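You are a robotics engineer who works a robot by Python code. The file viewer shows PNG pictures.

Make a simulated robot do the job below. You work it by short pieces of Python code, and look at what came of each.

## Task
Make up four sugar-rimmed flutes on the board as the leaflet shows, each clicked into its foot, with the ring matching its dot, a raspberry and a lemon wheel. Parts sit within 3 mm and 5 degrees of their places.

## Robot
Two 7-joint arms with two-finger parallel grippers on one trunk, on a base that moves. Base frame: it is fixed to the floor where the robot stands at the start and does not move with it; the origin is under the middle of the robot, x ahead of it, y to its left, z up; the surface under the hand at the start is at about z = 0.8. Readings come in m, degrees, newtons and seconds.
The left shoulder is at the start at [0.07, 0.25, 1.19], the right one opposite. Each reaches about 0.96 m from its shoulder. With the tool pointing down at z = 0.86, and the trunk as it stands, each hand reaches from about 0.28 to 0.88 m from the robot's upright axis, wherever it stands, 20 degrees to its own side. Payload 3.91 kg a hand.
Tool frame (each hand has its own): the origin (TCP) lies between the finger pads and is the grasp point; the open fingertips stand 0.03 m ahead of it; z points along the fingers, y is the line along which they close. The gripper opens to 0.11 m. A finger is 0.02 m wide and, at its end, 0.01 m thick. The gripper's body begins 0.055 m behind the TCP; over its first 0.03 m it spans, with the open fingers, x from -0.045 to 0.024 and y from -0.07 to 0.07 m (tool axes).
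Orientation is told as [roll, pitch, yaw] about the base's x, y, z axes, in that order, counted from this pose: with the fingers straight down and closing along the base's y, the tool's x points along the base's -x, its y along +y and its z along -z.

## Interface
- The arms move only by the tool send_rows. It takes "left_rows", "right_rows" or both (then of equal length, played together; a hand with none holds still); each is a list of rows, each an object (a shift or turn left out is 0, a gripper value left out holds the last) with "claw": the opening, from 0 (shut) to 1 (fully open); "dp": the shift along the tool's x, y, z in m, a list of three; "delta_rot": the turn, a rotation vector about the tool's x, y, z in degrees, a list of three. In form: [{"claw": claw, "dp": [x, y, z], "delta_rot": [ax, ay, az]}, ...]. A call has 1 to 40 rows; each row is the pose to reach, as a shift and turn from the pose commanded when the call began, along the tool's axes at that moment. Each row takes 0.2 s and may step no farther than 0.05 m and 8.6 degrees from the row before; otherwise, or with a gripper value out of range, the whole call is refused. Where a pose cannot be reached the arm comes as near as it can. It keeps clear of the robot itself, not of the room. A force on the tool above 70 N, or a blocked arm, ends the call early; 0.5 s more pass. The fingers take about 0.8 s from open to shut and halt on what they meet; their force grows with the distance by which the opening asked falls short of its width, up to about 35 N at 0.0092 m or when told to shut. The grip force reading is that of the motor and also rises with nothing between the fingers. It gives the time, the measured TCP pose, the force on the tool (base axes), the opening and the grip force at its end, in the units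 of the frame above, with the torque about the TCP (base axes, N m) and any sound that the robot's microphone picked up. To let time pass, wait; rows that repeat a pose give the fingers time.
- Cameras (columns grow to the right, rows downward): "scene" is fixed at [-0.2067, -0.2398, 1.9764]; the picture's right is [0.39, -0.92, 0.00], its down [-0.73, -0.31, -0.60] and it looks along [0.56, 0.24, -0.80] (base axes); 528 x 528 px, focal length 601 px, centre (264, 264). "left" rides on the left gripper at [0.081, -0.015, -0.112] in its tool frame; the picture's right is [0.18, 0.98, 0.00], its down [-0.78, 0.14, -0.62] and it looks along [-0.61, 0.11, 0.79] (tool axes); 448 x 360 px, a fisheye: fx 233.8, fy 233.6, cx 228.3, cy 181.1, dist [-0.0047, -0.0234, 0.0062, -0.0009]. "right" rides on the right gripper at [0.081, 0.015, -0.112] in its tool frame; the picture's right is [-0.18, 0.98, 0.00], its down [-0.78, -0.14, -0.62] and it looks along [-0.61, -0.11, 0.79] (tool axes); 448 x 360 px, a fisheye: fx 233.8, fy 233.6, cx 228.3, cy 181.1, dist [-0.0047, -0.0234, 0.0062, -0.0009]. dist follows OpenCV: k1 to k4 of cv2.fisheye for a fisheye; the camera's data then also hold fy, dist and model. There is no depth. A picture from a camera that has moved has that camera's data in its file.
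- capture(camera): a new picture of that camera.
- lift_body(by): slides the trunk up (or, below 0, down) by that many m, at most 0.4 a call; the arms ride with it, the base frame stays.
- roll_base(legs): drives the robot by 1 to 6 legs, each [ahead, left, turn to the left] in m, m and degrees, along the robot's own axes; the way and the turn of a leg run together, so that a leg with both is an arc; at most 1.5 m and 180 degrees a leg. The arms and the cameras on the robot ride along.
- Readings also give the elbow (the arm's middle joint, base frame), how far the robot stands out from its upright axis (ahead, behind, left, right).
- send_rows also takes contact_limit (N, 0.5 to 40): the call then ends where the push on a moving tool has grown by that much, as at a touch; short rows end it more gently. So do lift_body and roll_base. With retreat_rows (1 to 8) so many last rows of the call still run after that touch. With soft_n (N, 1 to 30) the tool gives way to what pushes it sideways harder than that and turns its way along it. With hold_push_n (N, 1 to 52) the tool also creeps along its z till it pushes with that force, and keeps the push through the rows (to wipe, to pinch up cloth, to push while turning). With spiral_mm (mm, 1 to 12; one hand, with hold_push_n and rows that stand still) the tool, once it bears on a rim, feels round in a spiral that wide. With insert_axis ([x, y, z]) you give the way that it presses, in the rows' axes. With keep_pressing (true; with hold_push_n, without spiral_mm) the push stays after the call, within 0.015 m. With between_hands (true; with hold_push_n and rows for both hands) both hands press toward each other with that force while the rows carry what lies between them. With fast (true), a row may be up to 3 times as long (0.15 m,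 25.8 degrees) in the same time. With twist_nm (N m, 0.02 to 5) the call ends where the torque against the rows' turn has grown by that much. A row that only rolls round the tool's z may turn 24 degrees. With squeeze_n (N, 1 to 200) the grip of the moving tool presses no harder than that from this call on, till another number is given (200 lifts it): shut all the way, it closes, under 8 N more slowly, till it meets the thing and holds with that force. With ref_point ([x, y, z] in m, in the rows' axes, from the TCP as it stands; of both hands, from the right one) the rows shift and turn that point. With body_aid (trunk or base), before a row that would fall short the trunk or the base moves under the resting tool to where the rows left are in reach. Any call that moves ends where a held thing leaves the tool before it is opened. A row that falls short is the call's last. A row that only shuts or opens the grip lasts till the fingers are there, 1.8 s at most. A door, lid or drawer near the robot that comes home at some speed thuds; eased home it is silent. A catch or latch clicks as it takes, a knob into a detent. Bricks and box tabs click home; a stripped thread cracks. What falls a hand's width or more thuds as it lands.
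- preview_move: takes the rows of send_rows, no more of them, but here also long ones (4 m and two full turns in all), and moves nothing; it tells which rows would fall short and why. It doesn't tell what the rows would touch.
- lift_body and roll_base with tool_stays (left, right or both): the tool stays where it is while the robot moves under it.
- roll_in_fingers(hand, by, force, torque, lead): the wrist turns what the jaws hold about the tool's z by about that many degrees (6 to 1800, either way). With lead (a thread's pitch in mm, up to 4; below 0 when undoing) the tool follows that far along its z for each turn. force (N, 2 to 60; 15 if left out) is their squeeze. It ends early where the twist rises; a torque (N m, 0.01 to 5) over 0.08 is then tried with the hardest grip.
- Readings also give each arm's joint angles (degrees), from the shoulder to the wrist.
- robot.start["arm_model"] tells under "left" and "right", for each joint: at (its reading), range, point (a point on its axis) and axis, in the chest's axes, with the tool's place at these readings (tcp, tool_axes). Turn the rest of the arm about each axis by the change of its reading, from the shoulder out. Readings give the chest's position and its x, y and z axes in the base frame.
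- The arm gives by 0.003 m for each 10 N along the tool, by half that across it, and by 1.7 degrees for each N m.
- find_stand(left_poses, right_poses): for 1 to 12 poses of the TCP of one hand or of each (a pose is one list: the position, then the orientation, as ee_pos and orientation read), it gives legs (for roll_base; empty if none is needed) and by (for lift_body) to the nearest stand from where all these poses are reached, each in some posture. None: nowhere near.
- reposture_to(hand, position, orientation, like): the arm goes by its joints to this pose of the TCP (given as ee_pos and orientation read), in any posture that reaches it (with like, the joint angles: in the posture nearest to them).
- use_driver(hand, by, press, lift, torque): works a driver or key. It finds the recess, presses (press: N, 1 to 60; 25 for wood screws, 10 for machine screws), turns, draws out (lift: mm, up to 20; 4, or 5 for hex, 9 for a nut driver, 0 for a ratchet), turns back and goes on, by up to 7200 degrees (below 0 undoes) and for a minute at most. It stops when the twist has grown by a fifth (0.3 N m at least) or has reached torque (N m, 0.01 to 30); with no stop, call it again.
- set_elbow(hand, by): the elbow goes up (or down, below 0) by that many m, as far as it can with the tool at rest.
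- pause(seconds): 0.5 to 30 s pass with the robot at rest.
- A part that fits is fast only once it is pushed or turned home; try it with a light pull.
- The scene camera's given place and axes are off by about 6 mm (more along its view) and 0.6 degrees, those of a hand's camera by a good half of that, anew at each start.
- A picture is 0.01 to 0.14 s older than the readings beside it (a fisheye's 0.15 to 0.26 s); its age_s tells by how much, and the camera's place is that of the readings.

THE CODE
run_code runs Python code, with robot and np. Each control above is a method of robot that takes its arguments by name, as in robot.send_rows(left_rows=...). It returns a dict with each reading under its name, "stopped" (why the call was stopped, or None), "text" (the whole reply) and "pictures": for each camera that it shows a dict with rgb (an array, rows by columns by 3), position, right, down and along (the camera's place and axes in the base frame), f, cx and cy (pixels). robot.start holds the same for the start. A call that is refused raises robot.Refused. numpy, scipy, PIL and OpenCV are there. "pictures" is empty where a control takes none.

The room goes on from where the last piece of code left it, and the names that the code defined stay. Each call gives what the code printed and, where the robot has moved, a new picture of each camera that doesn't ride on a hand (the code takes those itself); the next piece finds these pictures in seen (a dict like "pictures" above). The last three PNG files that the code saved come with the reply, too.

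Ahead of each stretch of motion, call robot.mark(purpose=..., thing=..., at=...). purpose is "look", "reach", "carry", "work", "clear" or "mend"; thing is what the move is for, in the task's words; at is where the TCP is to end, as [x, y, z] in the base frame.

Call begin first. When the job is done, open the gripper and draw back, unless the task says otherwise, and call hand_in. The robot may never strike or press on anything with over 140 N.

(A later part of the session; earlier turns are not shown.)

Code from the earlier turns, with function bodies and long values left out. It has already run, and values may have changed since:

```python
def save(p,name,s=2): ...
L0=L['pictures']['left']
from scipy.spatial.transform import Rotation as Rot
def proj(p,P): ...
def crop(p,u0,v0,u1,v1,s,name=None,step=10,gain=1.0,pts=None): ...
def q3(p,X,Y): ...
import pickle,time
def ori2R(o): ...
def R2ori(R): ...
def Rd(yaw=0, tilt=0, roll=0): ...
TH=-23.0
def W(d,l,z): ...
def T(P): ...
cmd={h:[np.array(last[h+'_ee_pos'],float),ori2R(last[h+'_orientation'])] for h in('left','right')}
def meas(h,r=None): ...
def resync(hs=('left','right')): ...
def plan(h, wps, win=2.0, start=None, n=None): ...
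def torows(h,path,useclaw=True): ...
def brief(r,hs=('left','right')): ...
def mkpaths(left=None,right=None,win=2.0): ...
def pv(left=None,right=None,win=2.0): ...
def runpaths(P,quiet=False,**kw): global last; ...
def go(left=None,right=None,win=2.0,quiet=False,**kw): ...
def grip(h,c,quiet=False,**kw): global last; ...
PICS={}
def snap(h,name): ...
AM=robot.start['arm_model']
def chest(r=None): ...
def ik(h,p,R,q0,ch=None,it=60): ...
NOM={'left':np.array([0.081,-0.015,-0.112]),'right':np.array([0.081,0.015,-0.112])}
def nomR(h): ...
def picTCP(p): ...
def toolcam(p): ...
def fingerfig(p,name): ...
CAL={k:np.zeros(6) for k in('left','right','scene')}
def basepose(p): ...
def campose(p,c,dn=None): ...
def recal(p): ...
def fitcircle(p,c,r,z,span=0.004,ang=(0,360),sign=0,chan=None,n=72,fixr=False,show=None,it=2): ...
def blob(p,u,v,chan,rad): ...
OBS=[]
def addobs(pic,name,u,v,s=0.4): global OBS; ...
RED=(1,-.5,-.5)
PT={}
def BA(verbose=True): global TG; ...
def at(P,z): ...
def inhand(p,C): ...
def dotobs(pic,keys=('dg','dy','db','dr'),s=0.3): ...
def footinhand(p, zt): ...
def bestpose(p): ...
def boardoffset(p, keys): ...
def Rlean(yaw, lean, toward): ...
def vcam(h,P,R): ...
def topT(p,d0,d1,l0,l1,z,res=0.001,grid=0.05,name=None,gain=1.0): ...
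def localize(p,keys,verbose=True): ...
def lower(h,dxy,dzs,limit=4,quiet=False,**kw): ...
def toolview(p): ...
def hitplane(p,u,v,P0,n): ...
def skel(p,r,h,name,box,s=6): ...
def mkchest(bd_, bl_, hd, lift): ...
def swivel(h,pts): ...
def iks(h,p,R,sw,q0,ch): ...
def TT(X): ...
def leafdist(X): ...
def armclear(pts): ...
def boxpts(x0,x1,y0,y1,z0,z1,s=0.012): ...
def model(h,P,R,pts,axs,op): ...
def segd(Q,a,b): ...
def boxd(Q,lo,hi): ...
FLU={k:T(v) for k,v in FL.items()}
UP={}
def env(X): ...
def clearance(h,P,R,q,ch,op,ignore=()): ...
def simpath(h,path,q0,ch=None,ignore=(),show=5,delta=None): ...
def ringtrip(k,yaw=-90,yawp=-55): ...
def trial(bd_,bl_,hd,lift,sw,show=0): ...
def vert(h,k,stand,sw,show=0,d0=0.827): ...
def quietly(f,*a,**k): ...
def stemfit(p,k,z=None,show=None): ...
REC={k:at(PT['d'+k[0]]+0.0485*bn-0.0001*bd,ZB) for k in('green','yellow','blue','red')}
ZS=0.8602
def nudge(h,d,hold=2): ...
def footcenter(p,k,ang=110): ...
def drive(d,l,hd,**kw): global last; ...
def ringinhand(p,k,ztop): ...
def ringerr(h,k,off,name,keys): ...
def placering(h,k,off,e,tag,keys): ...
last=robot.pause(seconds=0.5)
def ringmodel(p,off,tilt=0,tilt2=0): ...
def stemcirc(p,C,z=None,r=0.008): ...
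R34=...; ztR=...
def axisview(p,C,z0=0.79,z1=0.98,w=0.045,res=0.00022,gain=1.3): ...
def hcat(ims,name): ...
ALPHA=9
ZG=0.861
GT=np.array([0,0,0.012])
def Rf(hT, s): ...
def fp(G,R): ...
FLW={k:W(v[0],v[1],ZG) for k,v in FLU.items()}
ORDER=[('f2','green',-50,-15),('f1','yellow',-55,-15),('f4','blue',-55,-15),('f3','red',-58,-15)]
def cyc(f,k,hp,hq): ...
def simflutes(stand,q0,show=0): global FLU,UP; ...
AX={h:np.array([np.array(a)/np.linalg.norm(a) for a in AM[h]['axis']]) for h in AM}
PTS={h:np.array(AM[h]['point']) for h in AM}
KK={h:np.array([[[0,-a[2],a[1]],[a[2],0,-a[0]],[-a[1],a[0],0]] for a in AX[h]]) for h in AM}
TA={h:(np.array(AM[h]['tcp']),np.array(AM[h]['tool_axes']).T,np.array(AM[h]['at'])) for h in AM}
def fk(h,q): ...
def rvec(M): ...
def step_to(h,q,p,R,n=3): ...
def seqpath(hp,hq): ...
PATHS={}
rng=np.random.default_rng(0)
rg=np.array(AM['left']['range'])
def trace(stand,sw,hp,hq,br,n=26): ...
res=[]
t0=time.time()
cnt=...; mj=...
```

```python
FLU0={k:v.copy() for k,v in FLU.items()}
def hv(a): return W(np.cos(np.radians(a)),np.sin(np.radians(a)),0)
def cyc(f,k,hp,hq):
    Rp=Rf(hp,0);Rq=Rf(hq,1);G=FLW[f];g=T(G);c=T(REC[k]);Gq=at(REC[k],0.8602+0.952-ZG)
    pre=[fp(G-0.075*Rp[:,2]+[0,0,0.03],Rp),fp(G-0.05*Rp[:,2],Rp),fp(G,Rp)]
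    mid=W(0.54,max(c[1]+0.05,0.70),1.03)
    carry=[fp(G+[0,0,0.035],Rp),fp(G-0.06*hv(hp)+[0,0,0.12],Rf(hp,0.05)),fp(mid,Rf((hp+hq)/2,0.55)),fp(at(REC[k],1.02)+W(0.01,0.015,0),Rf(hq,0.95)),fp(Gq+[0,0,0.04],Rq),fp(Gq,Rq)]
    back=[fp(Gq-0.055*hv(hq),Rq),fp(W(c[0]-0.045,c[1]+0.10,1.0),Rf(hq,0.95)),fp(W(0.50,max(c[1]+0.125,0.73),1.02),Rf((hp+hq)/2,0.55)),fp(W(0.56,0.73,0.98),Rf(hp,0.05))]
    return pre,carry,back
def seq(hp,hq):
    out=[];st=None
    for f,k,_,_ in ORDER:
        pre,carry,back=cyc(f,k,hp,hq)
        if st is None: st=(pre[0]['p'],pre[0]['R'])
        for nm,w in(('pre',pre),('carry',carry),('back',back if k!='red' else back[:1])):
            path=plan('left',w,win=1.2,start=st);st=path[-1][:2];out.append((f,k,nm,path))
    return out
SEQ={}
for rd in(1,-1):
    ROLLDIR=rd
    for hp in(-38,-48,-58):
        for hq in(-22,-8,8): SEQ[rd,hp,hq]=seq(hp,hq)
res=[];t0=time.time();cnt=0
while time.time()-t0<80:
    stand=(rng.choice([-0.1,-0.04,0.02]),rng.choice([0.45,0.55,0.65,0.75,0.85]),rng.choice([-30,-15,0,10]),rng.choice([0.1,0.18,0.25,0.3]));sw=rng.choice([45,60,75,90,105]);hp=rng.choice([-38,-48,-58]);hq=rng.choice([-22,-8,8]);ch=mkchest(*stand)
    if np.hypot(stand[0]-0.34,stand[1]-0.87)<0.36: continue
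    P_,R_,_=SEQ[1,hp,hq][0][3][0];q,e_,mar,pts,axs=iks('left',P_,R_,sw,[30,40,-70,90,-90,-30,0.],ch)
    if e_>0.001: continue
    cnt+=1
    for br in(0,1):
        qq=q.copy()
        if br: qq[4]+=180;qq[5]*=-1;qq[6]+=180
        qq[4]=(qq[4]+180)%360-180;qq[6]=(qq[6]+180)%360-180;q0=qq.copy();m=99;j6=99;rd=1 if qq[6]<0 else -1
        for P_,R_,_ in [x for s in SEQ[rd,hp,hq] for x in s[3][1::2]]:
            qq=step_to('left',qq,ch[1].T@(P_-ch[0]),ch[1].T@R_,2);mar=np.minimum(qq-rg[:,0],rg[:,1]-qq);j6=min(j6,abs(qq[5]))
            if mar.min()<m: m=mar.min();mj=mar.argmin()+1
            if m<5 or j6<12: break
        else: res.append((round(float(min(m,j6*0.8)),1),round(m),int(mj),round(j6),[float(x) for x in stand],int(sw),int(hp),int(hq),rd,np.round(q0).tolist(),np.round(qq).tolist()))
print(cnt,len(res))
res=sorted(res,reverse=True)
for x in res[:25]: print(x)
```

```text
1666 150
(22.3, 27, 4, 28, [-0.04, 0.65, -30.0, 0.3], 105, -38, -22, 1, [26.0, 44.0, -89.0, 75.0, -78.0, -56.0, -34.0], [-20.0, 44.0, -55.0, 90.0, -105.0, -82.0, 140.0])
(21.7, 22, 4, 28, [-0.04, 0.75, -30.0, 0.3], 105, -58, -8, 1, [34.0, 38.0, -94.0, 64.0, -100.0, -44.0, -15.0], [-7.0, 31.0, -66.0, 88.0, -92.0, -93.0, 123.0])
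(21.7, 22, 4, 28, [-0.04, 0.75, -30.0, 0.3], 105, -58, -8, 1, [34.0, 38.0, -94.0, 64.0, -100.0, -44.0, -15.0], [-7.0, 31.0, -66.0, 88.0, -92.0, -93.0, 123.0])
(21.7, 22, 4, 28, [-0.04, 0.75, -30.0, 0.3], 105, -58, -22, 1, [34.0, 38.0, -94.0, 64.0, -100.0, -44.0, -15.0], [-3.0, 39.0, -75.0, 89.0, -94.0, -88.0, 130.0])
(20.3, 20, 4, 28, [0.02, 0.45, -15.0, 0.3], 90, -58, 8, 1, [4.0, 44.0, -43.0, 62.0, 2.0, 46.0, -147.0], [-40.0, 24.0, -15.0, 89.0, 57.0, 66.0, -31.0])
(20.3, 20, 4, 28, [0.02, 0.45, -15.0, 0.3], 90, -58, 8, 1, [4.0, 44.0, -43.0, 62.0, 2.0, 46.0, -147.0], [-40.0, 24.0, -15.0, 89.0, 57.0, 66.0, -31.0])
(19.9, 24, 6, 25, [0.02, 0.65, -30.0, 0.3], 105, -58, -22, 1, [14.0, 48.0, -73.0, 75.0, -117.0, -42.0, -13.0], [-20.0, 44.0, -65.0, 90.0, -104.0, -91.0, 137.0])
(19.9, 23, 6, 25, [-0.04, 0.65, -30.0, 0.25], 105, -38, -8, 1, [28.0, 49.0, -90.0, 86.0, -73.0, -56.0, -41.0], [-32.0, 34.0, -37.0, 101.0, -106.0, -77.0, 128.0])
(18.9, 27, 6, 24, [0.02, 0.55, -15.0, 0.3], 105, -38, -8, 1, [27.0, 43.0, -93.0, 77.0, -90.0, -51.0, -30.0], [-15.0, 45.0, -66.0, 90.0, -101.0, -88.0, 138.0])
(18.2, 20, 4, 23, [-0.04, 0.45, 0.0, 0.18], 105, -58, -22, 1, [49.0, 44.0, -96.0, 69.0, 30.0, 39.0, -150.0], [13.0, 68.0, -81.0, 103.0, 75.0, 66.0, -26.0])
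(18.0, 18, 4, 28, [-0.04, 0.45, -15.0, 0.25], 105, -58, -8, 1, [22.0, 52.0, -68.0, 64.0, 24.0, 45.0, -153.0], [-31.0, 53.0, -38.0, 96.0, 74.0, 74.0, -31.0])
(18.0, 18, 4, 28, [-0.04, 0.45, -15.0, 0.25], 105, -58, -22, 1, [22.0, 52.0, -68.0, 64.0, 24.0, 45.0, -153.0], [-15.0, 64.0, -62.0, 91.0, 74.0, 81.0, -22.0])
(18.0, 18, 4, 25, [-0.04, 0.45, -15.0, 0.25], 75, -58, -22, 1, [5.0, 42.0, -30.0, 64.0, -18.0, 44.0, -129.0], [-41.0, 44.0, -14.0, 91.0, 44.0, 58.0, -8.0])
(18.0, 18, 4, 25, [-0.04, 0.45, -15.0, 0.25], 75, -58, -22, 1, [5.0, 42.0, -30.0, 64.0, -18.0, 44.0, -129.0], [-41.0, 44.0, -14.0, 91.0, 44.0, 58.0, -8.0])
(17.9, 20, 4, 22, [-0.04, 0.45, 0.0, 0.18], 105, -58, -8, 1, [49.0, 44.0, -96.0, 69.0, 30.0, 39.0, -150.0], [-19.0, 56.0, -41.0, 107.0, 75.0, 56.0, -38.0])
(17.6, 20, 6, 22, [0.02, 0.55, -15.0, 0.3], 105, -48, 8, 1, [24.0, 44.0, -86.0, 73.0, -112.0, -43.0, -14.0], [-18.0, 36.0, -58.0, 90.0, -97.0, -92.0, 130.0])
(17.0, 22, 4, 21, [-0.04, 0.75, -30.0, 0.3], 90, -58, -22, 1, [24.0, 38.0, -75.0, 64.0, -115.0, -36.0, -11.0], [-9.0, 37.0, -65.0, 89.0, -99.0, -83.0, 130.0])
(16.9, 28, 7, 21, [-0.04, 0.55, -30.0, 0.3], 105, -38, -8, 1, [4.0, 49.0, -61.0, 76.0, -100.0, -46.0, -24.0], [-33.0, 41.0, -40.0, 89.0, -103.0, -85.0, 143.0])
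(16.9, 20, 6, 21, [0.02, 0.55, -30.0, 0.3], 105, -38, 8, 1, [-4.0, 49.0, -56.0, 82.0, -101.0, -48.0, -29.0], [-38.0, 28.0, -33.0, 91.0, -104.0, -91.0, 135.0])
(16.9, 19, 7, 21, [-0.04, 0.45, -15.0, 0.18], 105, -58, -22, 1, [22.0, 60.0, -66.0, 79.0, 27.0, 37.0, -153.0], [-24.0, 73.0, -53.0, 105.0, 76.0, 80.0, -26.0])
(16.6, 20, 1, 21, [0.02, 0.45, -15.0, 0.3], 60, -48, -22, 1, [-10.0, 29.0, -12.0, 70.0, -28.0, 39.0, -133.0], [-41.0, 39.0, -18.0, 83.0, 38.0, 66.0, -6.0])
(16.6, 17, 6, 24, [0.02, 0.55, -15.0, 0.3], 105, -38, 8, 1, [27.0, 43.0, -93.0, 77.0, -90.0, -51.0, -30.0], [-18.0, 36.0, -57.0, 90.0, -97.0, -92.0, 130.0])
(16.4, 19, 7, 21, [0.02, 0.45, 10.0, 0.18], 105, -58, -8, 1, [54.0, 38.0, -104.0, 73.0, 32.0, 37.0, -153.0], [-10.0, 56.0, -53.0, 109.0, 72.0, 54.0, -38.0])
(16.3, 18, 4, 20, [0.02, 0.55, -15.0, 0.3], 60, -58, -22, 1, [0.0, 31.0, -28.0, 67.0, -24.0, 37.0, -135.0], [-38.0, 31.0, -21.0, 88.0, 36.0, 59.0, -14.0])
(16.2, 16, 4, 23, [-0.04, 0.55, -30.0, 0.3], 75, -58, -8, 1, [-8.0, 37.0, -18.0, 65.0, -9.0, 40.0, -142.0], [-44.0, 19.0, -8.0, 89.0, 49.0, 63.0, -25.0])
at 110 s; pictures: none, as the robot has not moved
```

```python
PROF=np.array([(0.805,0.0268),(0.845,0.027),(0.87,0.0257),(0.885,0.024),(0.90,0.022),(0.915,0.018),(0.925,0.0125),(0.938,0.006),(0.951,0.008),(0.955,0.0045),(0.969,0.0045)])
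def fluteaxis(): a=np.radians(ALPHA);return np.array([np.cos(a),0,-np.sin(a)])
def heldpts():
    a=fluteaxis();u=np.array([0,1.,0]);v=np.cross(a,u);t=np.linspace(0,6.283,9)[:-1]
    return np.vstack([GT+a*(z-ZG)+r*(np.outer(np.cos(t),u)+np.outer(np.sin(t),v)) for z,r in PROF])
def heldclear(path,k):
    H=heldpts();best={}
    for i,(P_,R_,_) in enumerate(path):
        for kk,d in env(P_+H@R_.T).items():
            if kk not in('stem_'+k,'table') and d.min()<best.get(kk,(9,))[0]: best[kk]=(round(float(d.min()),3),i)
    return sorted(best.items(),key=lambda x:x[1])[:3]
def fullcheck(stand,sw,hp,hq,show=4):
    global FLU,UP
    ch=mkchest(*stand);S=seq(hp,hq);q,e_,mar,pts,axs=iks('left',*S[0][3][0][:2],sw,[34,38,-94,64,-100,-44,-15.],ch);print('==',stand,sw,hp,hq)
    FLU=dict(FLU0);UP={}
    for f,k,nm,path in S:
        if nm=='carry': FLU.pop(f)
        if nm=='back': UP[k]=1.008
        ig=[('finger',f),('body',f),('finger','up_'+k)] if nm!='carry' else []
        print(f,nm,end=' ');q,_,_=simpath('left',[(a,b,0.68 if nm!='carry' else 0.48) for a,b,c in path],q,ch,ignore=ig,show=show)
        if nm=='carry': print('     held',heldclear(path,k))
    FLU=dict(FLU0);UP={}
ROLLDIR=1
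fullcheck((-0.02,0.72,-28,0.29),105,-54,-12)
```

```text
== (-0.02, 0.72, -28, 0.29) 105 -54 -12
f2 pre left rows 4 margin (50, 'j3', 2) end q [ 36.  29. -97.  54. -96. -45. -14.] swivel 101  clear: ['finger-f4 0.009@3', 'finger-f1 0.019@3', 'body-table 0.027@3', 'wrist-stem_red 0.031@1']
f2 carry left rows 28 margin (26, 'j2', 27) end q [ 18.   3. -73.  60. -83. -84. 118.] swivel 32  clear: ['finger-f1 0.020@0', 'finger-f4 0.020@0', 'cam-table 0.021@27', 'cam-board 0.033@27']
     held [('board', (0.022, 27)), ('f1', (0.024, 0)), ('f4', (0.037, 0))]
f2 back left rows 27 margin (26, 'j2', 0) end q [ 28.  58. -89.  95. -91. -45. -23.] swivel 111  clear: ['cam-table 0.021@0', 'cam-board 0.048@0', 'body-up_green 0.051@0', 'cam-stem_red 0.057@9']
f1 pre left rows 8 margin (43, 'j2', 7) end q [ 37.  20. -92.  45. -98. -40. -14.] swivel 90  clear: ['finger-f3 0.011@7', 'body-table 0.027@7', 'wrist-stem_blue 0.030@6', 'body-board 0.036@5']
f1 carry left rows 28 margin (32, 'j6', 27) end q [  8.  15. -68.  75. -88. -83. 117.] swivel 29  clear: ['finger-f3 0.021@0', 'cam-table 0.021@27', 'finger-up_green 0.030@27', 'cam-board 0.033@27']
     held [('board', (0.022, 27)), ('f3', (0.036, 0)), ('up_green', (0.046, 26))]
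f1 back left rows 27 margin (28, 'j6', 3) end q [ 20.  57. -78.  95. -96. -40. -22.] swivel 105  clear: ['cam-table 0.021@0', 'finger-up_green 0.028@0', 'cam-board 0.048@0', 'body-up_yellow 0.051@0']
f4 pre left rows 7 margin (32, 'j4', 6) end q [  37.   24.  -90.   34. -118.  -43.   10.] swivel 100  clear: ['body-table 0.027@6', 'finger-f3 0.030@6', 'flange-table 0.044@6', 'wrist-table 0.048@6']
f4 carry left rows 28 margin (30, 'j6', 27) end q [  1.  26. -68.  85. -90. -85. 120.] swivel 34  clear: ['cam-table 0.021@27', 'finger-up_yellow 0.030@27', 'finger-f3 0.031@0', 'cam-board 0.033@27']
     held [('board', (0.022, 27)), ('f3', (0.036, 0)), ('up_yellow', (0.046, 26))]
f4 back left rows 27 margin (25, 'j6', 2) end q [ 15.  56. -71.  95. -99. -37. -22.] swivel 101  clear: ['cam-table 0.022@0', 'finger-up_yellow 0.028@0', 'cam-board 0.048@0', 'body-up_blue 0.049@25']
f3 pre left rows 8 margin (12, 'j4', 7) end q [  41.    9.  -91.   14. -122.  -43.   17.] swivel 93  clear: ['body-table 0.027@7', 'fore-up_blue 0.032@7', 'finger-up_blue 0.044@0', 'flange-table 0.044@7']
f3 carry left rows 28 margin (23, 'j4', 0) end q [ -6.  36. -67.  91. -92. -88. 126.] swivel 49  clear: ['cam-table 0.022@27', 'finger-up_blue 0.030@27', 'cam-board 0.033@27', 'body-table 0.045@0']
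     held [('board', (0.022, 27)), ('gleaf', (0.03, 15)), ('up_blue', (0.046, 26))]
f3 back left rows 3 margin (23, 'j6', 2) end q [-10.  36. -69.  92. -96. -92. 125.] swivel 23  clear: ['finger-up_blue 0.025@0', 'cam-table 0.025@0', 'cam-board 0.043@0', 'body-up_red 0.046@0']
at 110 s; pictures: none, as the robot has not moved
```

```python
def cyc(f,k,hp,hq):
    Rp=Rf(hp,0);Rq=Rf(hq,1);G=FLW[f];g=T(G);c=T(REC[k]);Gq=at(REC[k],0.8602+0.952-ZG)
    pre=[fp(G-0.075*Rp[:,2]+[0,0,0.03],Rp),fp(G-0.05*Rp[:,2],Rp),fp(G,Rp)]
    mid=W(0.55,0.70,1.03) if k in('green','yellow') else W(0.57,0.73,1.04)
    carry=[fp(G+[0,0,0.035],Rp),fp(G-0.06*hv(hp)+[0,0,0.12],Rf(hp,0.05)),fp(mid,Rf((hp+hq)/2,0.55)),fp(at(REC[k],1.02)+W(0.01,0.015,0),Rf(hq,0.95)),fp(Gq+[0,0,0.04],Rq),fp(Gq,Rq)]
    back=[fp(Gq-0.055*hv(hq),Rq),fp(W(c[0]-0.045,c[1]+0.10,1.0),Rf(hq,0.95)),fp(W(0.50,max(c[1]+0.125,0.73),1.02),Rf((hp+hq)/2,0.55)),fp(W(0.56,0.73,0.98),Rf(hp,0.05))]
    return pre,carry,back
STAND=(0.015,0.68,-25,0.25)
fullcheck(STAND,105,-50,-12,show=3)
ch2=mkchest(*STAND);Pb=ch2[0]*[1,1,0]+ch2[1]@np.array([0.457,-0.164,1.135]);print(T(Pb))
simpath('right',[(a,b,0.3) for a,b,c in plan('right',[dict(p=at(REC['green'],0.95),R=Rd(TH-90)),dict(p=at(REC['green'],0.858))],start=(Pb,Rd(TH-115)))],[93,42,-114,121,-100,70,-9],ch2)
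print('left rides to',T(ch2[0]*[1,1,0]+ch2[1]@np.array([0.45,0.353,1.135])))
```

```text
== (0.015, 0.68, -25, 0.25) 105 -50 -12
f2 pre left rows 4 margin (49, 'j3', 0) end q [ 36.  37. -97.  72. -85. -46. -29.] swivel 100  clear: ['finger-f4 0.010@3', 'finger-f1 0.016@3', 'wrist-stem_red 0.026@1']
f2 carry left rows 28 margin (28, 'j6', 25) end q [ 15.   9. -77.  75. -83. -87. 110.] swivel 31  clear: ['finger-f1 0.017@0', 'finger-f4 0.020@0', 'cam-table 0.021@27']
     held [('board', (0.022, 27)), ('f1', (0.024, 0)), ('f4', (0.036, 0))]
f2 back left rows 27 margin (24, 'j6', 3) end q [ 28.  63. -91. 106. -85. -48. -31.] swivel 114  clear: ['cam-table 0.021@0', 'cam-board 0.048@0', 'body-up_green 0.051@0']
f1 pre left rows 8 margin (40, 'j4', 0) end q [ 35.  28. -90.  65. -84. -40. -34.] swivel 85  clear: ['finger-f3 0.013@7', 'wrist-stem_blue 0.027@5', 'fore-stem_blue 0.027@5']
f1 carry left rows 28 margin (30, 'j6', 27) end q [  5.  20. -71.  88. -89. -85. 111.] swivel 27  clear: ['finger-f3 0.021@0', 'cam-table 0.021@27', 'finger-up_green 0.030@27']
     held [('board', (0.022, 27)), ('f3', (0.036, 0)), ('up_green', (0.046, 26))]
f1 back left rows 27 margin (26, 'j6', 2) end q [ 17.  62. -78. 106. -89. -42. -31.] swivel 107  clear: ['cam-table 0.021@0', 'finger-up_green 0.028@0', 'cam-board 0.048@0']
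f4 pre left rows 7 margin (41, 'j4', 0) end q [  34.   35.  -83.   58. -107.  -36.  -10.] swivel 93  clear: ['finger-f3 0.026@6', 'body-table 0.027@6', 'flange-table 0.044@6']
f4 carry left rows 28 margin (30, 'j6', 26) end q [ -3.  31. -68.  96. -93. -85. 115.] swivel 29  clear: ['cam-table 0.021@27', 'finger-f3 0.028@0', 'finger-up_yellow 0.030@27']
     held [('board', (0.022, 27)), ('f3', (0.035, 0)), ('up_yellow', (0.046, 26))]
f4 back left rows 27 margin (25, 'j6', 3) end q [  9.  61. -67. 106. -92. -38. -31.] swivel 102  clear: ['cam-table 0.022@0', 'finger-up_yellow 0.028@0', 'body-up_blue 0.043@25']
f3 pre left rows 8 margin (41, 'j4', 0) end q [  35.   24.  -78.   49. -109.  -31.  -12.] swivel 80  clear: ['body-table 0.027@7', 'body-up_blue 0.040@0', 'finger-up_blue 0.040@0']
f3 carry left rows 28 margin (30, 'j4', 22) end q [ -19.   38.  -55.  100. -101.  -80.  124.] swivel 37  clear: ['body-up_blue 0.020@17', 'cam-table 0.022@27', 'finger-up_blue 0.028@21']
     held [('board', (0.022, 27)), ('up_blue', (0.036, 17)), ('stem_blue', (0.084, 27))]
f3 back left rows 3 margin (30, 'j6', 2) end q [ -23.   38.  -57.  101. -105.  -85.  124.] swivel -13  clear: ['finger-up_blue 0.025@0', 'cam-table 0.025@0', 'cam-board 0.043@0']
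[0.3622 0.3361 1.135 ]
right rows 11 margin (24, 'j4', 0) end q [  66.    6. -120.   75. -108.   54.  -34.] swivel 102  clear: ['finger-board 0.007@10', 'finger-stem_green 0.008@9', 'finger-table 0.028@10', 'body-stem_green 0.053@10', 'finger-stem_yellow 0.080@9']
left rides to [0.5743 0.8076 1.135 ]
at 110 s; pictures: none, as the robot has not moved
```

```python
cmd['right'][0]=R34['bp'][0].copy()
rw=[dict(p=W(0.824,0.215,0.87),v=0.025),dict(p=W(0.823,0.215,1.115),v=0.038),dict(p=W(0.785,0.215,1.135),v=0.03)]
robot.mark(purpose='carry',thing='green ring to its foot',at=list(at(REC['green'],0.9)))
go(right=rw,win=1.3)
if not last['stopped'] and min(last['left_ee_pos'][2],last['right_ee_pos'][2])>1.125:
    drive(0.012,0.675,-25)
    R35=snap('right','R35');L35=snap('left','L35');save(R35,'R35.png',2);save(L35,'L35.png',2)
    offR=ringinhand(R35,'green',ztR);crop(R35,195,110,262,185,10,'c1.png',gain=1.5,pts=ringmodel(R35,offR))
```

```text
t 112.8 stopped None
right p [ 0.8074 -0.1121  1.1355] T [0.787  0.2123 1.1355] ori [-0.2, -0.1, -113.1] err mm [ 0.8 -3.3  0.5] deg 0.25 
   F [0.0, -0.1, -0.6] tq [0.0, 0.0, 0.0] open 0.03 grip 17.1 q [92.7, 42.4, -113.6, 120.4, -99.7, 70.2, -10.6] elbowT [ 0.6973 -0.1245  1.4518]
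  >> right joints allow a turn about the tool's z of: [180.0, -160.0]
  ** right joints allow a turn about the tool's z of [180.0, -160.0]
leg [-0.3687  0.2232] -24.9
t 116.0 stopped None
left p [0.8475 0.5136 1.1345] T [0.5794 0.8039 1.1345] ori [0.0, 0.0, 41.8] err mm [0. 0. 0.] deg 0.00 
   F [0.4, -0.1, -0.1] tq [0.01, -0.04, -0.01] open 0.0497 grip 0.2 q [94.8, 69.8, -116.4, 121.7, -100.7, 70.5, -36.6] elbowT [0.4862 1.142  1.4521]
right p [0.4682 0.1566 1.1349] T [0.3698 0.3271 1.1349] ori [-0.1, 0.1, -138.3] err mm [0. 0. 0.] deg 0.00 
   F [0.0, 0.0, 1.1] tq [0.03, 0.0, 0.01] open 0.03 grip 16.6 q [92.7, 42.4, -113.7, 120.4, -99.7, 70.2, -10.6] elbowT [0.1461 0.0577 1.4555]
base T [0.0188 0.6744] -25.0
ring in hand [-0.0011 -0.0002  0.0214] [-0.0024 -0.0002  0.0329] [0.0001 0.0001 0.0214] 0.0084
at 116 s; pictures: scene, R35.png, L35.png, c1.png
```

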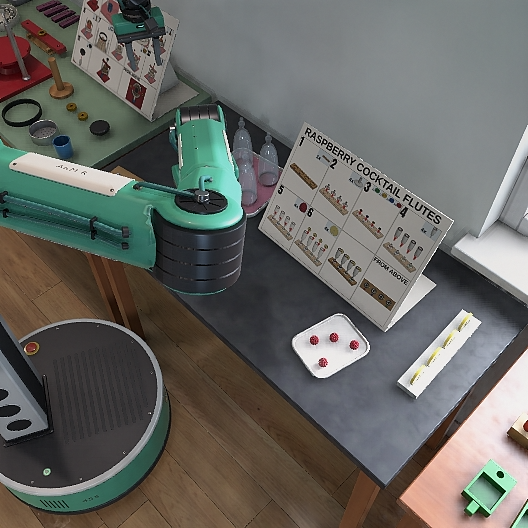

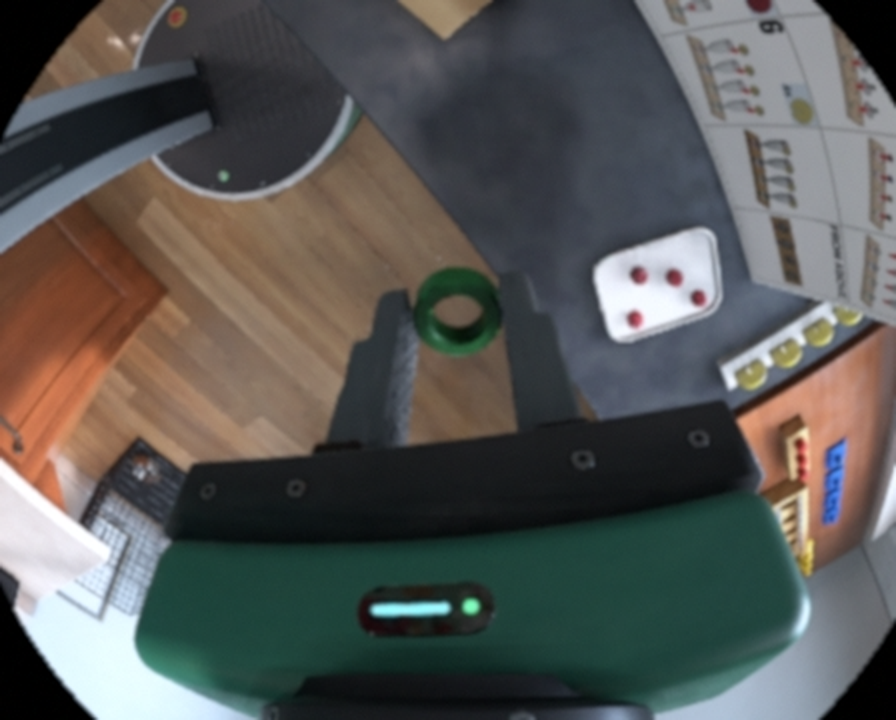

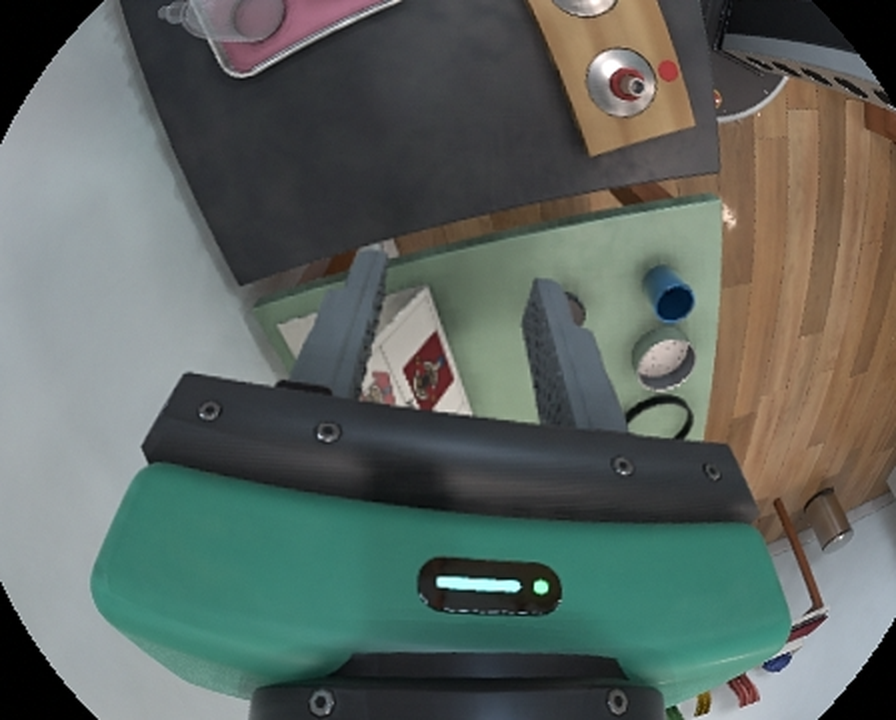

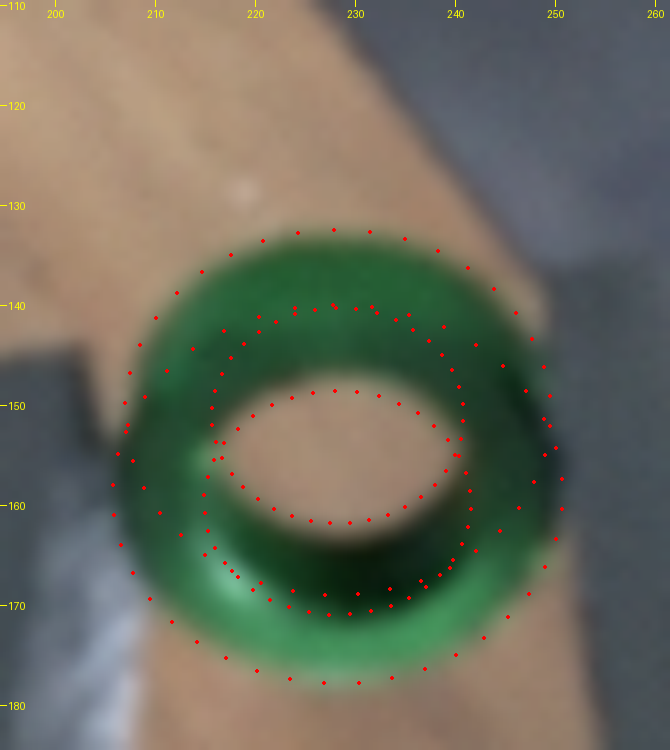

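```python
cmd['right'][0]=R35['bp'][0].copy();offR=np.array([-0.0019,-0.0001,0.0331])
RR=Rd(TH-85);tR=at(PT['s_green'],ZS+0.0045)-RR@offR
rw=[dict(p=tR+[0,0,0.05],R=RR),dict(p=tR+[0,0,0.008],v=0.022),dict(p=tR,v=0.005),dict(t=1.6)]
r=pv(right=rw,win=1.6)
if 'short' not in r['text']:
    robot.mark(purpose='carry',thing='green ring onto the green foot',at=list(tR))
    go(right=rw,win=1.6)
    e,p=ringerr('right','green',offR,'R36',('dg','dy'));C=footcenter(p,'green');print('in tool axes',RR.T@e*1000)
    crop(p,200,115,256,180,12,'c1.png',gain=1.8,pts=np.vstack([ringmodel(p,offR)[120:],stemcirc(p,C),stemcirc(p,C,0.8255)]))
```

```text
rows 13 every row is in reach
t 118.8 stopped None
right p [0.6212 0.2665 0.8951] T [0.4677 0.488  0.8951] ori [-0.3, -0.1, -108.1] err mm [-1.1  1.2 -2.7] deg 0.33 
   F [0.5, -0.1, -0.4] tq [-0.02, 0.04, 0.0] open 0.0303 grip 21.1 q [69.4, 7.5, -119.7, 81.7, -109.0, 56.8, -34.8] elbowT [0.2949 0.2312 1.2983]
  >> right joints allow a turn about the tool's z of: [240.0, -140.0]
  ** right joints allow a turn about the tool's z of [240.0, -140.0]
localize dn [ 1.4  0.8 -0.4] [ 0.04 -0.05  0.02] res px [ 0.2 -0.1 -0.1 -0.1]
R36 ring minus foot mm [-0.2  1.9] ring bottom z 0.8620 foot minus recess [-0.   0.3]
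in tool axes [  1.7808  -0.7831 -42.0173]
at 119 s; pictures: scene, c1.png
```

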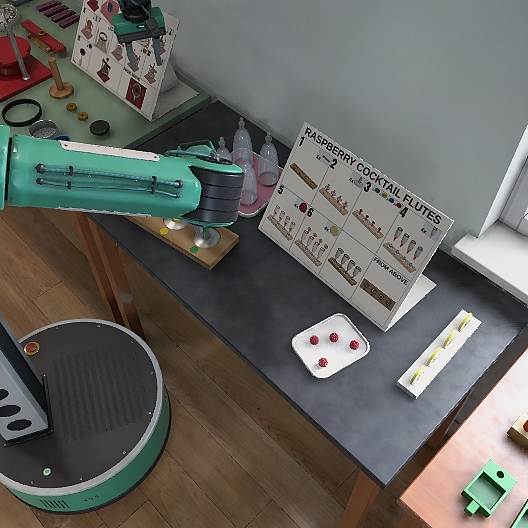

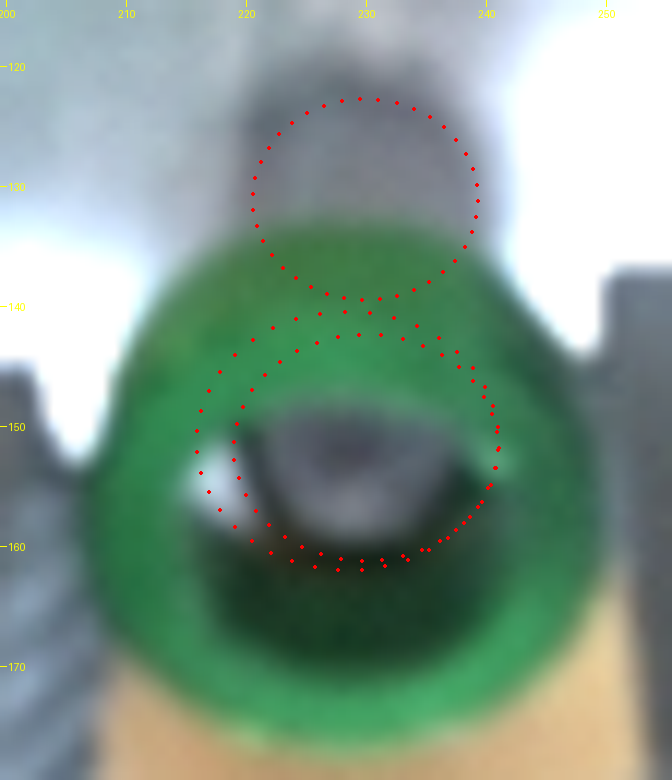

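```python
robot.mark(purpose='carry',thing='green ring onto the green foot',at=list(at(REC['green'],0.8255+offR[2])))
aim=RR@np.array([0.0004,0,0])
for it in range(3):
    d=(e-aim)[:2]
    if np.hypot(*d)<0.0006: break
    nudge('right',[-0.7*d[0],-0.7*d[1],0],hold=2);e,p=ringerr('right','green',offR,'R37_%d'%it,('dg','dy'))
d=(e-aim)[:2]
r=lower('right',-0.5*d,(0.002,0.004,0.007,0.011,0.016,0.021,0.026,0.031,0.035,0.038,0.040),limit=6,soft_n=2)
e,p=ringerr('right','green',offR,'R38',('dg','dy'));crop(p,130,40,330,200,5,'c1.png')
```

```text
localize dn [ 0.9  0.8 -0.6] [ 0.03 -0.04  0.01] res px [ 0.1 -0.1 -0.1  0. ]
R37_0 ring minus foot mm [1.2 0.2] ring bottom z 0.8633 foot minus recess [0.1 0.2]
localize dn [ 1.5  0.6 -0.1] [ 0.02 -0.05 -0.01] res px [ 0.1 -0.  -0.1 -0.1]
R37_1 ring minus foot mm [0.3 0.2] ring bottom z 0.8631 foot minus recess [0.  0.3]
t 122.0 stopped stopped in row 7 (right hand): the force on the tool changed by as much as was asked; the commanded pose now lies on the row's line, as far along as the tool got
right p [0.6223 0.2652 0.8803] T [0.4692 0.4873 0.8803] ori [-0.3, -0.1, -108.1] err mm [ 0.6  0.8 22.5] deg 0.33 
   F [0.7, -0.2, 0.0] tq [0.0, -0.02, 0.0] open 0.0303 grip 21.1 q [67.7, 6.9, -120.0, 79.2, -109.5, 55.8, -35.8] elbowT [0.295  0.2374 1.2884]
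  >> right joints allow a turn about the tool's z of: [240.0, -140.0]
  >> stopped in row 7 (right hand): the force on the tool changed by as much as was asked; the commanded pose now lies on the row's line, as far along as the tool got
  ** right joints allow a turn about the tool's z of [240.0, -140.0]
  ** stopped in row 7 (right hand) the force on the tool changed by as much as was asked; the commanded pose now lies on the row's line, as far along as the tool got
localize dn [ 1.1  1.3 -1.8] [ 0.05 -0.06  0.05] res px [ 0.2 -0.3 -0.1  0.1]
R38 ring minus foot mm [0.2 1.7] ring bottom z 0.8451 foot minus recess [ 0.  -0.1]
at 122 s; pictures: scene, c1.png
```

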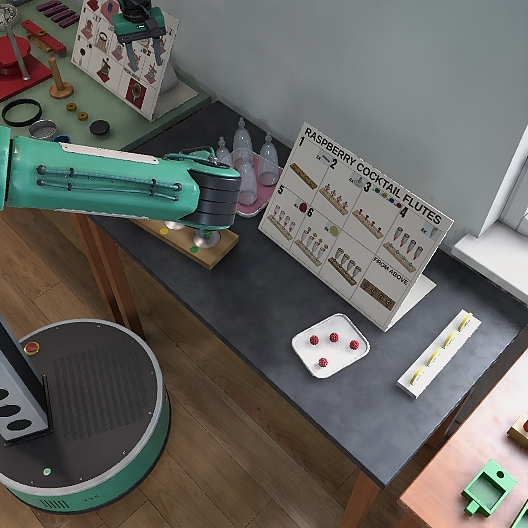

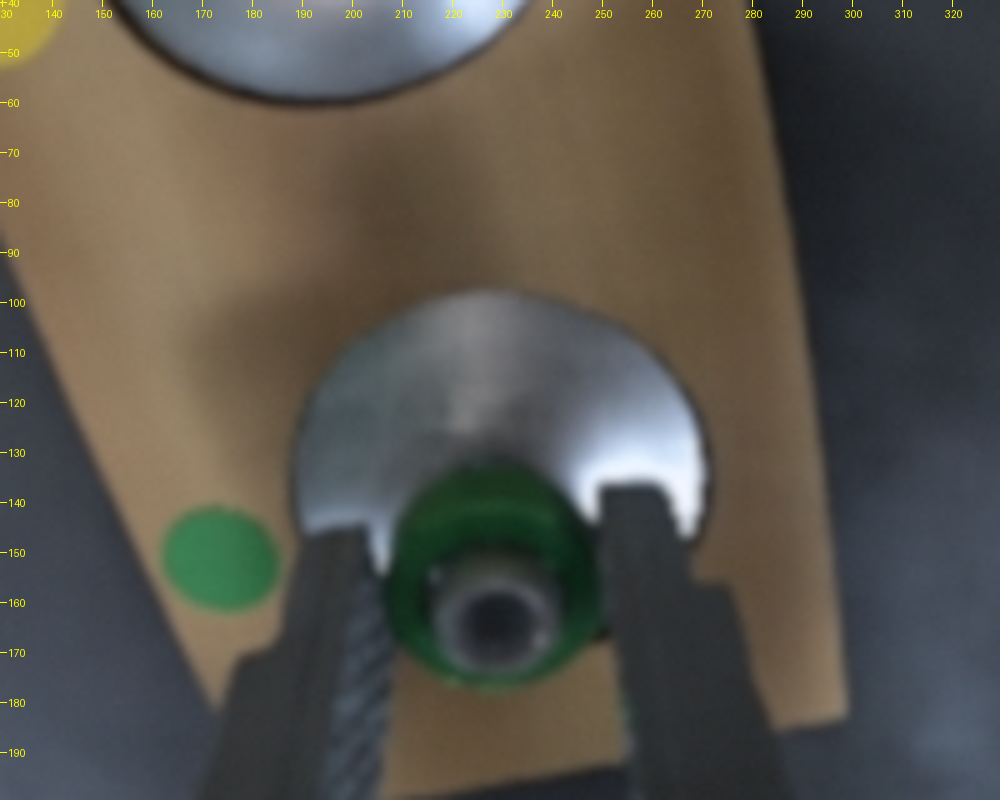

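```python
robot.mark(purpose='carry',thing='green ring onto the green foot',at=list(at(REC['green'],0.8255+offR[2])))
r=lower('right',(-0.0002,-0.0011),(0.001,0.004,0.009,0.014,0.018,0.021,0.023),limit=6,soft_n=2)
e,p=ringerr('right','green',offR,'R39',('dg','dy'));crop(p,130,40,330,200,5,'c1.png')
```

```text
t 123.8 stopped stopped in row 7 (right hand): the force on the tool changed by as much as was asked; the commanded pose now lies on the row's line, as far along as the tool got
right p [0.6212 0.2644 0.8606] T [0.4685 0.4861 0.8606] ori [-0.3, -0.1, -108.1] err mm [-0.9  0.3  3.3] deg 0.00 
   F [-0.8, 0.7, 1.6] tq [0.01, -0.01, -0.02] open 0.0303 grip 20.8 q [65.9, 6.1, -120.4, 76.2, -109.8, 54.6, -37.0] elbowT [0.2917 0.2461 1.2736]
  >> right joints allow a turn about the tool's z of: [240.0, -130.0]
  >> stopped in row 7 (right hand): the force on the tool changed by as much as was asked; the commanded pose now lies on the row's line, as far along as the tool got
  ** right joints allow a turn about the tool's z of [240.0, -130.0]
  ** stopped in row 7 (right hand) the force on the tool changed by as much as was asked; the commanded pose now lies on the row's line, as far along as the tool got
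localize dn [ 1.3  0.6 -0.1] [ 0.02 -0.03  0.  ] res px [ 0.1 -0.  -0.1 -0.1]
R39 ring minus foot mm [0.2 0.8] ring bottom z 0.8276 foot minus recess [-0.1 -0.9]
at 124 s; pictures: scene, c1.png
```

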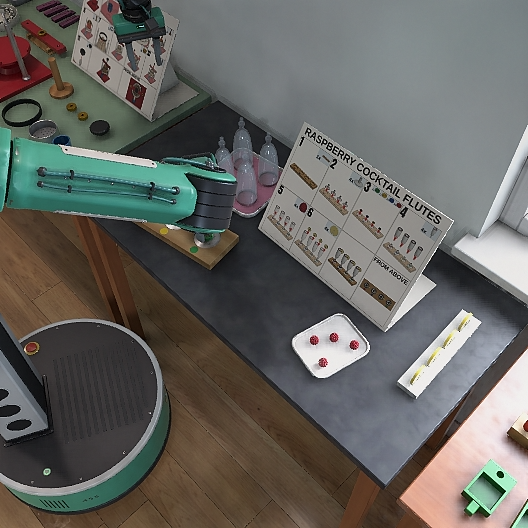

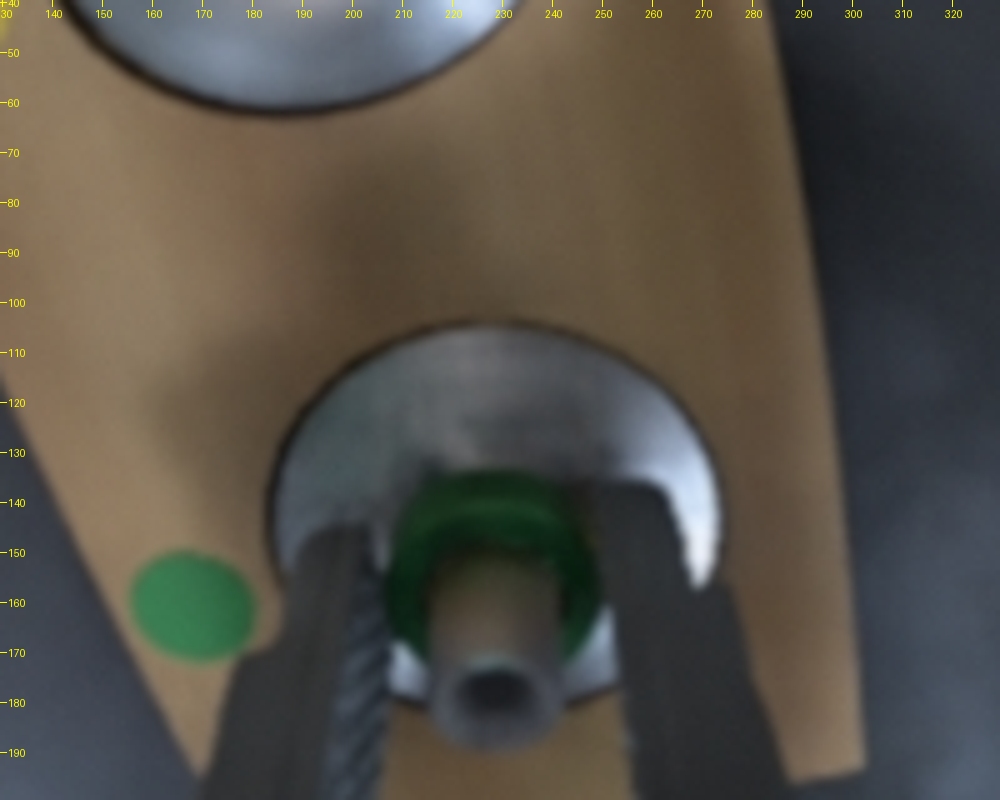

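```python
for pic,ks in(('L26',('db','dr')),('L27_0',('db','dr')),('L27_1',('db','dr')),('L27_2',('db','dr')),('L25',('db','dr')),('R26',('db','dr')),('R28',('db','dr')),('R30',('db','dr')),('R36',('dg','dy')),('R37_1',('dg','dy')),('R13',('dg','dy','db')),('L15',('dy','db','dr')),('L35',('dr',))): quietly(dotobs,pic,ks)
for pic in('R20','R32'):
    for k in('b1','b2','b3','b4'): addobs(pic,k,*blob(PICS[pic],*proj(PICS[pic],PT[k]),RED,7),0.5)
t0=time.time();quietly(BA,False);print(time.time()-t0);print({k:np.round(np.r_[v[:3]*1000,np.degrees(v[3:])],2) for k,v in CAL.items()},TG)
bd=PT['dr']-PT['dg'];bd[2]=0;bd/=np.linalg.norm(bd);bn=np.array([bd[1],-bd[0],0]);BY=np.degrees(np.arctan2(bn[1],bn[0]));ZB=PT['dg'][2]-0.0005
REC={k:at(PT['d'+k[0]]+0.0485*bn-0.0001*bd,ZB) for k in('green','yellow','blue','red')};print(BY,REC,PT['A'],PT['Atop'])
for k in('red','blue','green'): print(k,PT['s_'+k],(PT['s_'+k]-REC[k])*1000)
for k in PICS:
    if 'dn' in PICS[k] and k in {o[0] for o in OBS}: print(k,np.round(PICS[k]['dn'][:3]*1000,1),end=' ')
```

```text
44.17955017089844
{'left': array([-1.71,  0.42, -1.35, -0.03, -0.37, -0.21]), 'right': array([ 2.48,  0.18, -0.03, -0.02,  0.12, -0.06]), 'scene': array([ 2.22,  2.46, -2.54, -0.08, -0.  , -0.15])} [ 0.0095  0.031   0.0012  0.0238 -0.0642  0.0251  0.0456]
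-13.890233327652433 {'green': array([0.6206, 0.2634, 0.8223]), 'yellow': array([0.6446, 0.3603, 0.8223]), 'blue': array([0.6685, 0.4572, 0.8223]), 'red': array([0.6925, 0.5541, 0.8223])} [0.4988 0.0197 0.8035] [0.4988 0.0196 0.8432]
red [0.6921 0.5541 0.8613] [-0.3973 -0.0594 38.9486]
blue [0.6685 0.4556 0.8613] [ 0.0038 -1.6227 38.9434]
green [0.6205 0.2639 0.8613] [-0.1084  0.4651 38.9537]
L0 [-0.  -0.1  0.3] R0 [0.  0.2 0. ] L1 [0.1 0.  0.1] R1 [-0.1 -0.3 -0.3] R4 [0.1 0.2 0.3] L4 [-0.3  0.1 -0.4] L5 [-1.  -0.5  0.6] R5 [-0.8 -0.7 -0.4] R7 [ 0.2  0.2 -0.3] R8 [0.1 0.1 0.1] L11 [-0.2 -0.3  1.3] L15 [-0.3 -0.6  1.4] L17 [0.6 0.1 0.1] R11 [ 0.7 -0.1 -0.5] L18 [ 0.4  0.9 -0.2] R13 [-0.2  0.3  0.4] R20 [ 0.1  0.  -0. ] L25 [-0.2  0.9  0.1] L26 [-0.1 -0.9 -0.5] L27_0 [-0.1  0.1 -0.2] L27_1 [ 0.7 -0.1 -0.2] L27_2 [-0.1 -0.1 -0.1] R26 [ 0.5  0.7 -0.2] R28 [ 0.1  0.3 -0.1] R30 [-0.3 -0.5 -0. ] R32 [ 0.1 -0.2 -0.1] L35 [-0.1  0.2  0.1] R36 [-0.   0.1 -0.1] R37_1 [ 0. -0.  0.]
at 124 s; pictures: none, as the robot has not moved
```

```python
ZS=0.8613
def visible(q,X,op=0.11):
    uv=proj(q,X);u,v=uv[...,0],uv[...,1]
    ok=(v>8)&(u>10)&(u<438)&(np.hypot(u-228,v-181)<228)
    edge=np.interp(u,[80,97,230,362,385],[260,228,216,198,240]) if q['hand']=='right' else np.interp(u,[68,90,230,365,385],[225,183,205,218,260])
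    return ok&(v<edge-8),uv
def vcam(h,P,R):
    q=dict(L0);q['hand']=h;c=CAL[h];Rc=R@Rot.from_rotvec(c[3:]).as_matrix()@nomR(h);q['position']=P+R@(NOM[h]+c[:3]);q['right'],q['down'],q['along']=Rc.T;return q
tops=np.array([at(REC[k],ZS+0.01) for k in('green','yellow','blue','red')])
ch=chest();ROLLDIR=1
S=seq(-50,-12);LX=[]
ql,_,_,_,_=iks('left',*S[0][3][0][:2],105,[34,38,-94,64,-100,-44,-15.],ch)
for f,k,nm,path in S[:6]:
    for P_,R_,_ in path:
        ql=step_to('left',ql,ch[1].T@(P_-ch[0]),ch[1].T@R_);_,_,pts,axs=fk('left',ql);M=model('left',P_,R_,pts@ch[1].T+ch[0],axs@ch[1].T,0.07)
        for nm_,(x,r_) in M.items(): LX.append(np.c_[x,np.broadcast_to(r_,len(x))][::1 if nm_ not in('finger','body') else 4])
        if nm=='carry': LX.append(np.c_[P_+heldpts()@R_.T,np.zeros(88)][::3])
LX=np.vstack(LX);LX=LX[TT(LX[:,:3])[:,1]<0.6]
from scipy.spatial import cKDTree
res=[];t0=time.time();q0=np.array(last['right_joint angles']);P0,R0_=cmd['right']
while time.time()-t0<25:
    P=W(rng.uniform(0.33,0.52),rng.uniform(0.24,0.38),rng.uniform(0.87,1.0));yaw=rng.uniform(-20,45);lean=rng.uniform(15,55);tow=rng.uniform(30,100);R=Rlean(TH+yaw,lean,TH+tow)
    q=vcam('right',P,R);ok,uv=visible(q,tops)
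    if not ok.all() or (uv[:,0]>400).any() or ((uv[:,0]>290)&(uv[:,0]<375)&(uv[:,1]>115)).any() or ((uv[:,0]<165)&(uv[:,1]>140)).any(): continue
    dist=np.linalg.norm(tops-q['position'],axis=1);el=np.degrees(np.arcsin((q['position'][2]-tops[:,2])/dist))
    if dist[0]>0.29 or el[0]<22: continue
    qq=q0.copy();rv=Rot.from_matrix(R@R0_.T).as_rotvec()
    for t in np.linspace(0,1,8)[1:]: qq=step_to('right',qq,ch[1].T@(P0+(P-P0)*t-ch[0]),ch[1].T@Rot.from_rotvec(rv*t).as_matrix()@R0_,2)
    mar=np.minimum(qq-rg[:,0],rg[:,1]-qq).min()
    if mar<12: continue
    _,_,pts,axs=fk('right',qq);M=model('right',P,R,pts@ch[1].T+ch[0],axs@ch[1].T,0.11);cl=min(clearance('right',P,R,qq,ch,0.11).values())
    gap=min((np.linalg.norm(x[::3,None]-LX[None,:,:3],axis=2)-LX[:,3]-np.max(r_)).min() for x,r_ in M.values())
    if cl>0.03 and gap>0.04: res.append((round(float(dist[0]),3),np.round(T(P),3).tolist(),round(yaw),round(lean),round(tow),np.round(T(q['position']),2).tolist(),np.round(el).tolist(),round(mar),round(float(gap),3),np.round(uv).tolist()))
for x in sorted(res)[:10]: print(x)
```

```text
at 124 s; pictures: none, as the robot has not moved
```

```python
from collections import Counter
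res=[];t0=time.time();why=Counter()
while time.time()-t0<40:
    P=W(rng.uniform(0.30,0.54),rng.uniform(0.2,0.38),rng.uniform(0.86,1.02));yaw=rng.uniform(-20,45);lean=rng.uniform(10,60);tow=rng.uniform(30,110);R=Rlean(TH+yaw,lean,TH+tow)
    q=vcam('right',P,R);ok,uv=visible(q,tops)
    if not ok.all() or (uv[:,0]>410).any() or ((uv[:,0]>295)&(uv[:,0]<375)&(uv[:,1]>118)).any() or ((uv[:,0]<165)&(uv[:,1]>140)).any(): why['vis']+=1;continue
    dist=np.linalg.norm(tops-q['position'],axis=1);el=np.degrees(np.arcsin((q['position'][2]-tops[:,2])/dist))
    if dist[0]>0.35 or el[0]<18: why['dist']+=1;continue
    qq=q0.copy();rv=Rot.from_matrix(R@R0_.T).as_rotvec()
    for t in np.linspace(0,1,8)[1:]: qq=step_to('right',qq,ch[1].T@(P0+(P-P0)*t-ch[0]),ch[1].T@Rot.from_rotvec(rv*t).as_matrix()@R0_,2)
    mm=np.minimum(qq-rg[:,0],rg[:,1]-qq);mar=mm.min()
    if mar<10: why['j%d'%(mm.argmin()+1)]+=1;continue
    _,_,pts,axs=fk('right',qq);M=model('right',P,R,pts@ch[1].T+ch[0],axs@ch[1].T,0.11);cl=min(clearance('right',P,R,qq,ch,0.11).values())
    if cl<0.025: why['env']+=1;continue
    gap=min((np.linalg.norm(x[::5,None]-LX[None,:,:3],axis=2)-LX[:,3]-np.max(r_)).min() for x,r_ in M.values())
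    if gap<0.035: why['gap']+=1;continue
    res.append((round(float(dist[0]),3),np.round(T(P),3).tolist(),round(yaw),round(lean),round(tow),np.round(T(q['position']),2).tolist(),np.round(el).tolist(),round(mar),round(float(gap),3),np.round(uv).tolist()))
print(why,TT(LX[:,:3])[:,1].min())
for x in sorted(res)[:10]: print(x)
```

```text
Counter({'vis': 21435, 'dist': 3592, 'j7': 1504, 'j3': 519, 'j5': 512, 'gap': 47, 'j1': 2, 'j6': 1}) 0.43784040481356795
(0.274, [0.509, 0.374, 0.977], -11, 34, 109, [0.45, 0.34, 1.1], [57.0, 43.0, 33.0, 27.0], 11, 0.044, [[253.0, 78.0], [303.0, 46.0], [337.0, 28.0], [359.0, 17.0]])
(0.303, [0.496, 0.355, 1.01], -5, 24, 104, [0.43, 0.33, 1.13], [58.0, 45.0, 36.0, 30.0], 16, 0.036, [[276.0, 72.0], [328.0, 49.0], [364.0, 35.0], [389.0, 26.0]])
(0.309, [0.462, 0.337, 1.0], -6, 23, 93, [0.38, 0.31, 1.11], [52.0, 41.0, 33.0, 27.0], 18, 0.036, [[295.0, 85.0], [344.0, 60.0], [377.0, 44.0], [399.0, 34.0]])
(0.31, [0.437, 0.336, 0.995], -10, 31, 71, [0.34, 0.31, 1.09], [45.0, 37.0, 30.0, 25.0], 16, 0.04, [[279.0, 79.0], [323.0, 46.0], [354.0, 25.0], [376.0, 11.0]])
(0.318, [0.427, 0.339, 0.999], -14, 27, 95, [0.35, 0.32, 1.12], [51.0, 41.0, 34.0, 28.0], 25, 0.035, [[294.0, 105.0], [336.0, 69.0], [365.0, 44.0], [386.0, 28.0]])
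(0.323, [0.442, 0.317, 0.987], -11, 32, 102, [0.38, 0.28, 1.11], [47.0, 37.0, 30.0, 25.0], 11, 0.055, [[299.0, 101.0], [336.0, 70.0], [362.0, 49.0], [380.0, 35.0]])
(0.326, [0.429, 0.32, 0.994], -15, 34, 80, [0.34, 0.29, 1.1], [45.0, 36.0, 30.0, 25.0], 14, 0.057, [[282.0, 85.0], [319.0, 49.0], [344.0, 25.0], [362.0, 9.0]])
(0.328, [0.437, 0.31, 0.995], -4, 27, 77, [0.34, 0.28, 1.1], [43.0, 35.0, 29.0, 24.0], 11, 0.063, [[304.0, 85.0], [347.0, 61.0], [377.0, 45.0], [398.0, 35.0]])
(0.33, [0.412, 0.331, 0.994], -14, 34, 100, [0.35, 0.3, 1.11], [47.0, 38.0, 31.0, 26.0], 15, 0.046, [[291.0, 122.0], [326.0, 85.0], [351.0, 60.0], [368.0, 42.0]])
(0.333, [0.384, 0.332, 0.99], -20, 35, 72, [0.29, 0.31, 1.09], [42.0, 35.0, 29.0, 24.0], 20, 0.051, [[285.0, 103.0], [319.0, 61.0], [343.0, 31.0], [360.0, 10.0]])
at 124 s; pictures: none, as the robot has not moved
```

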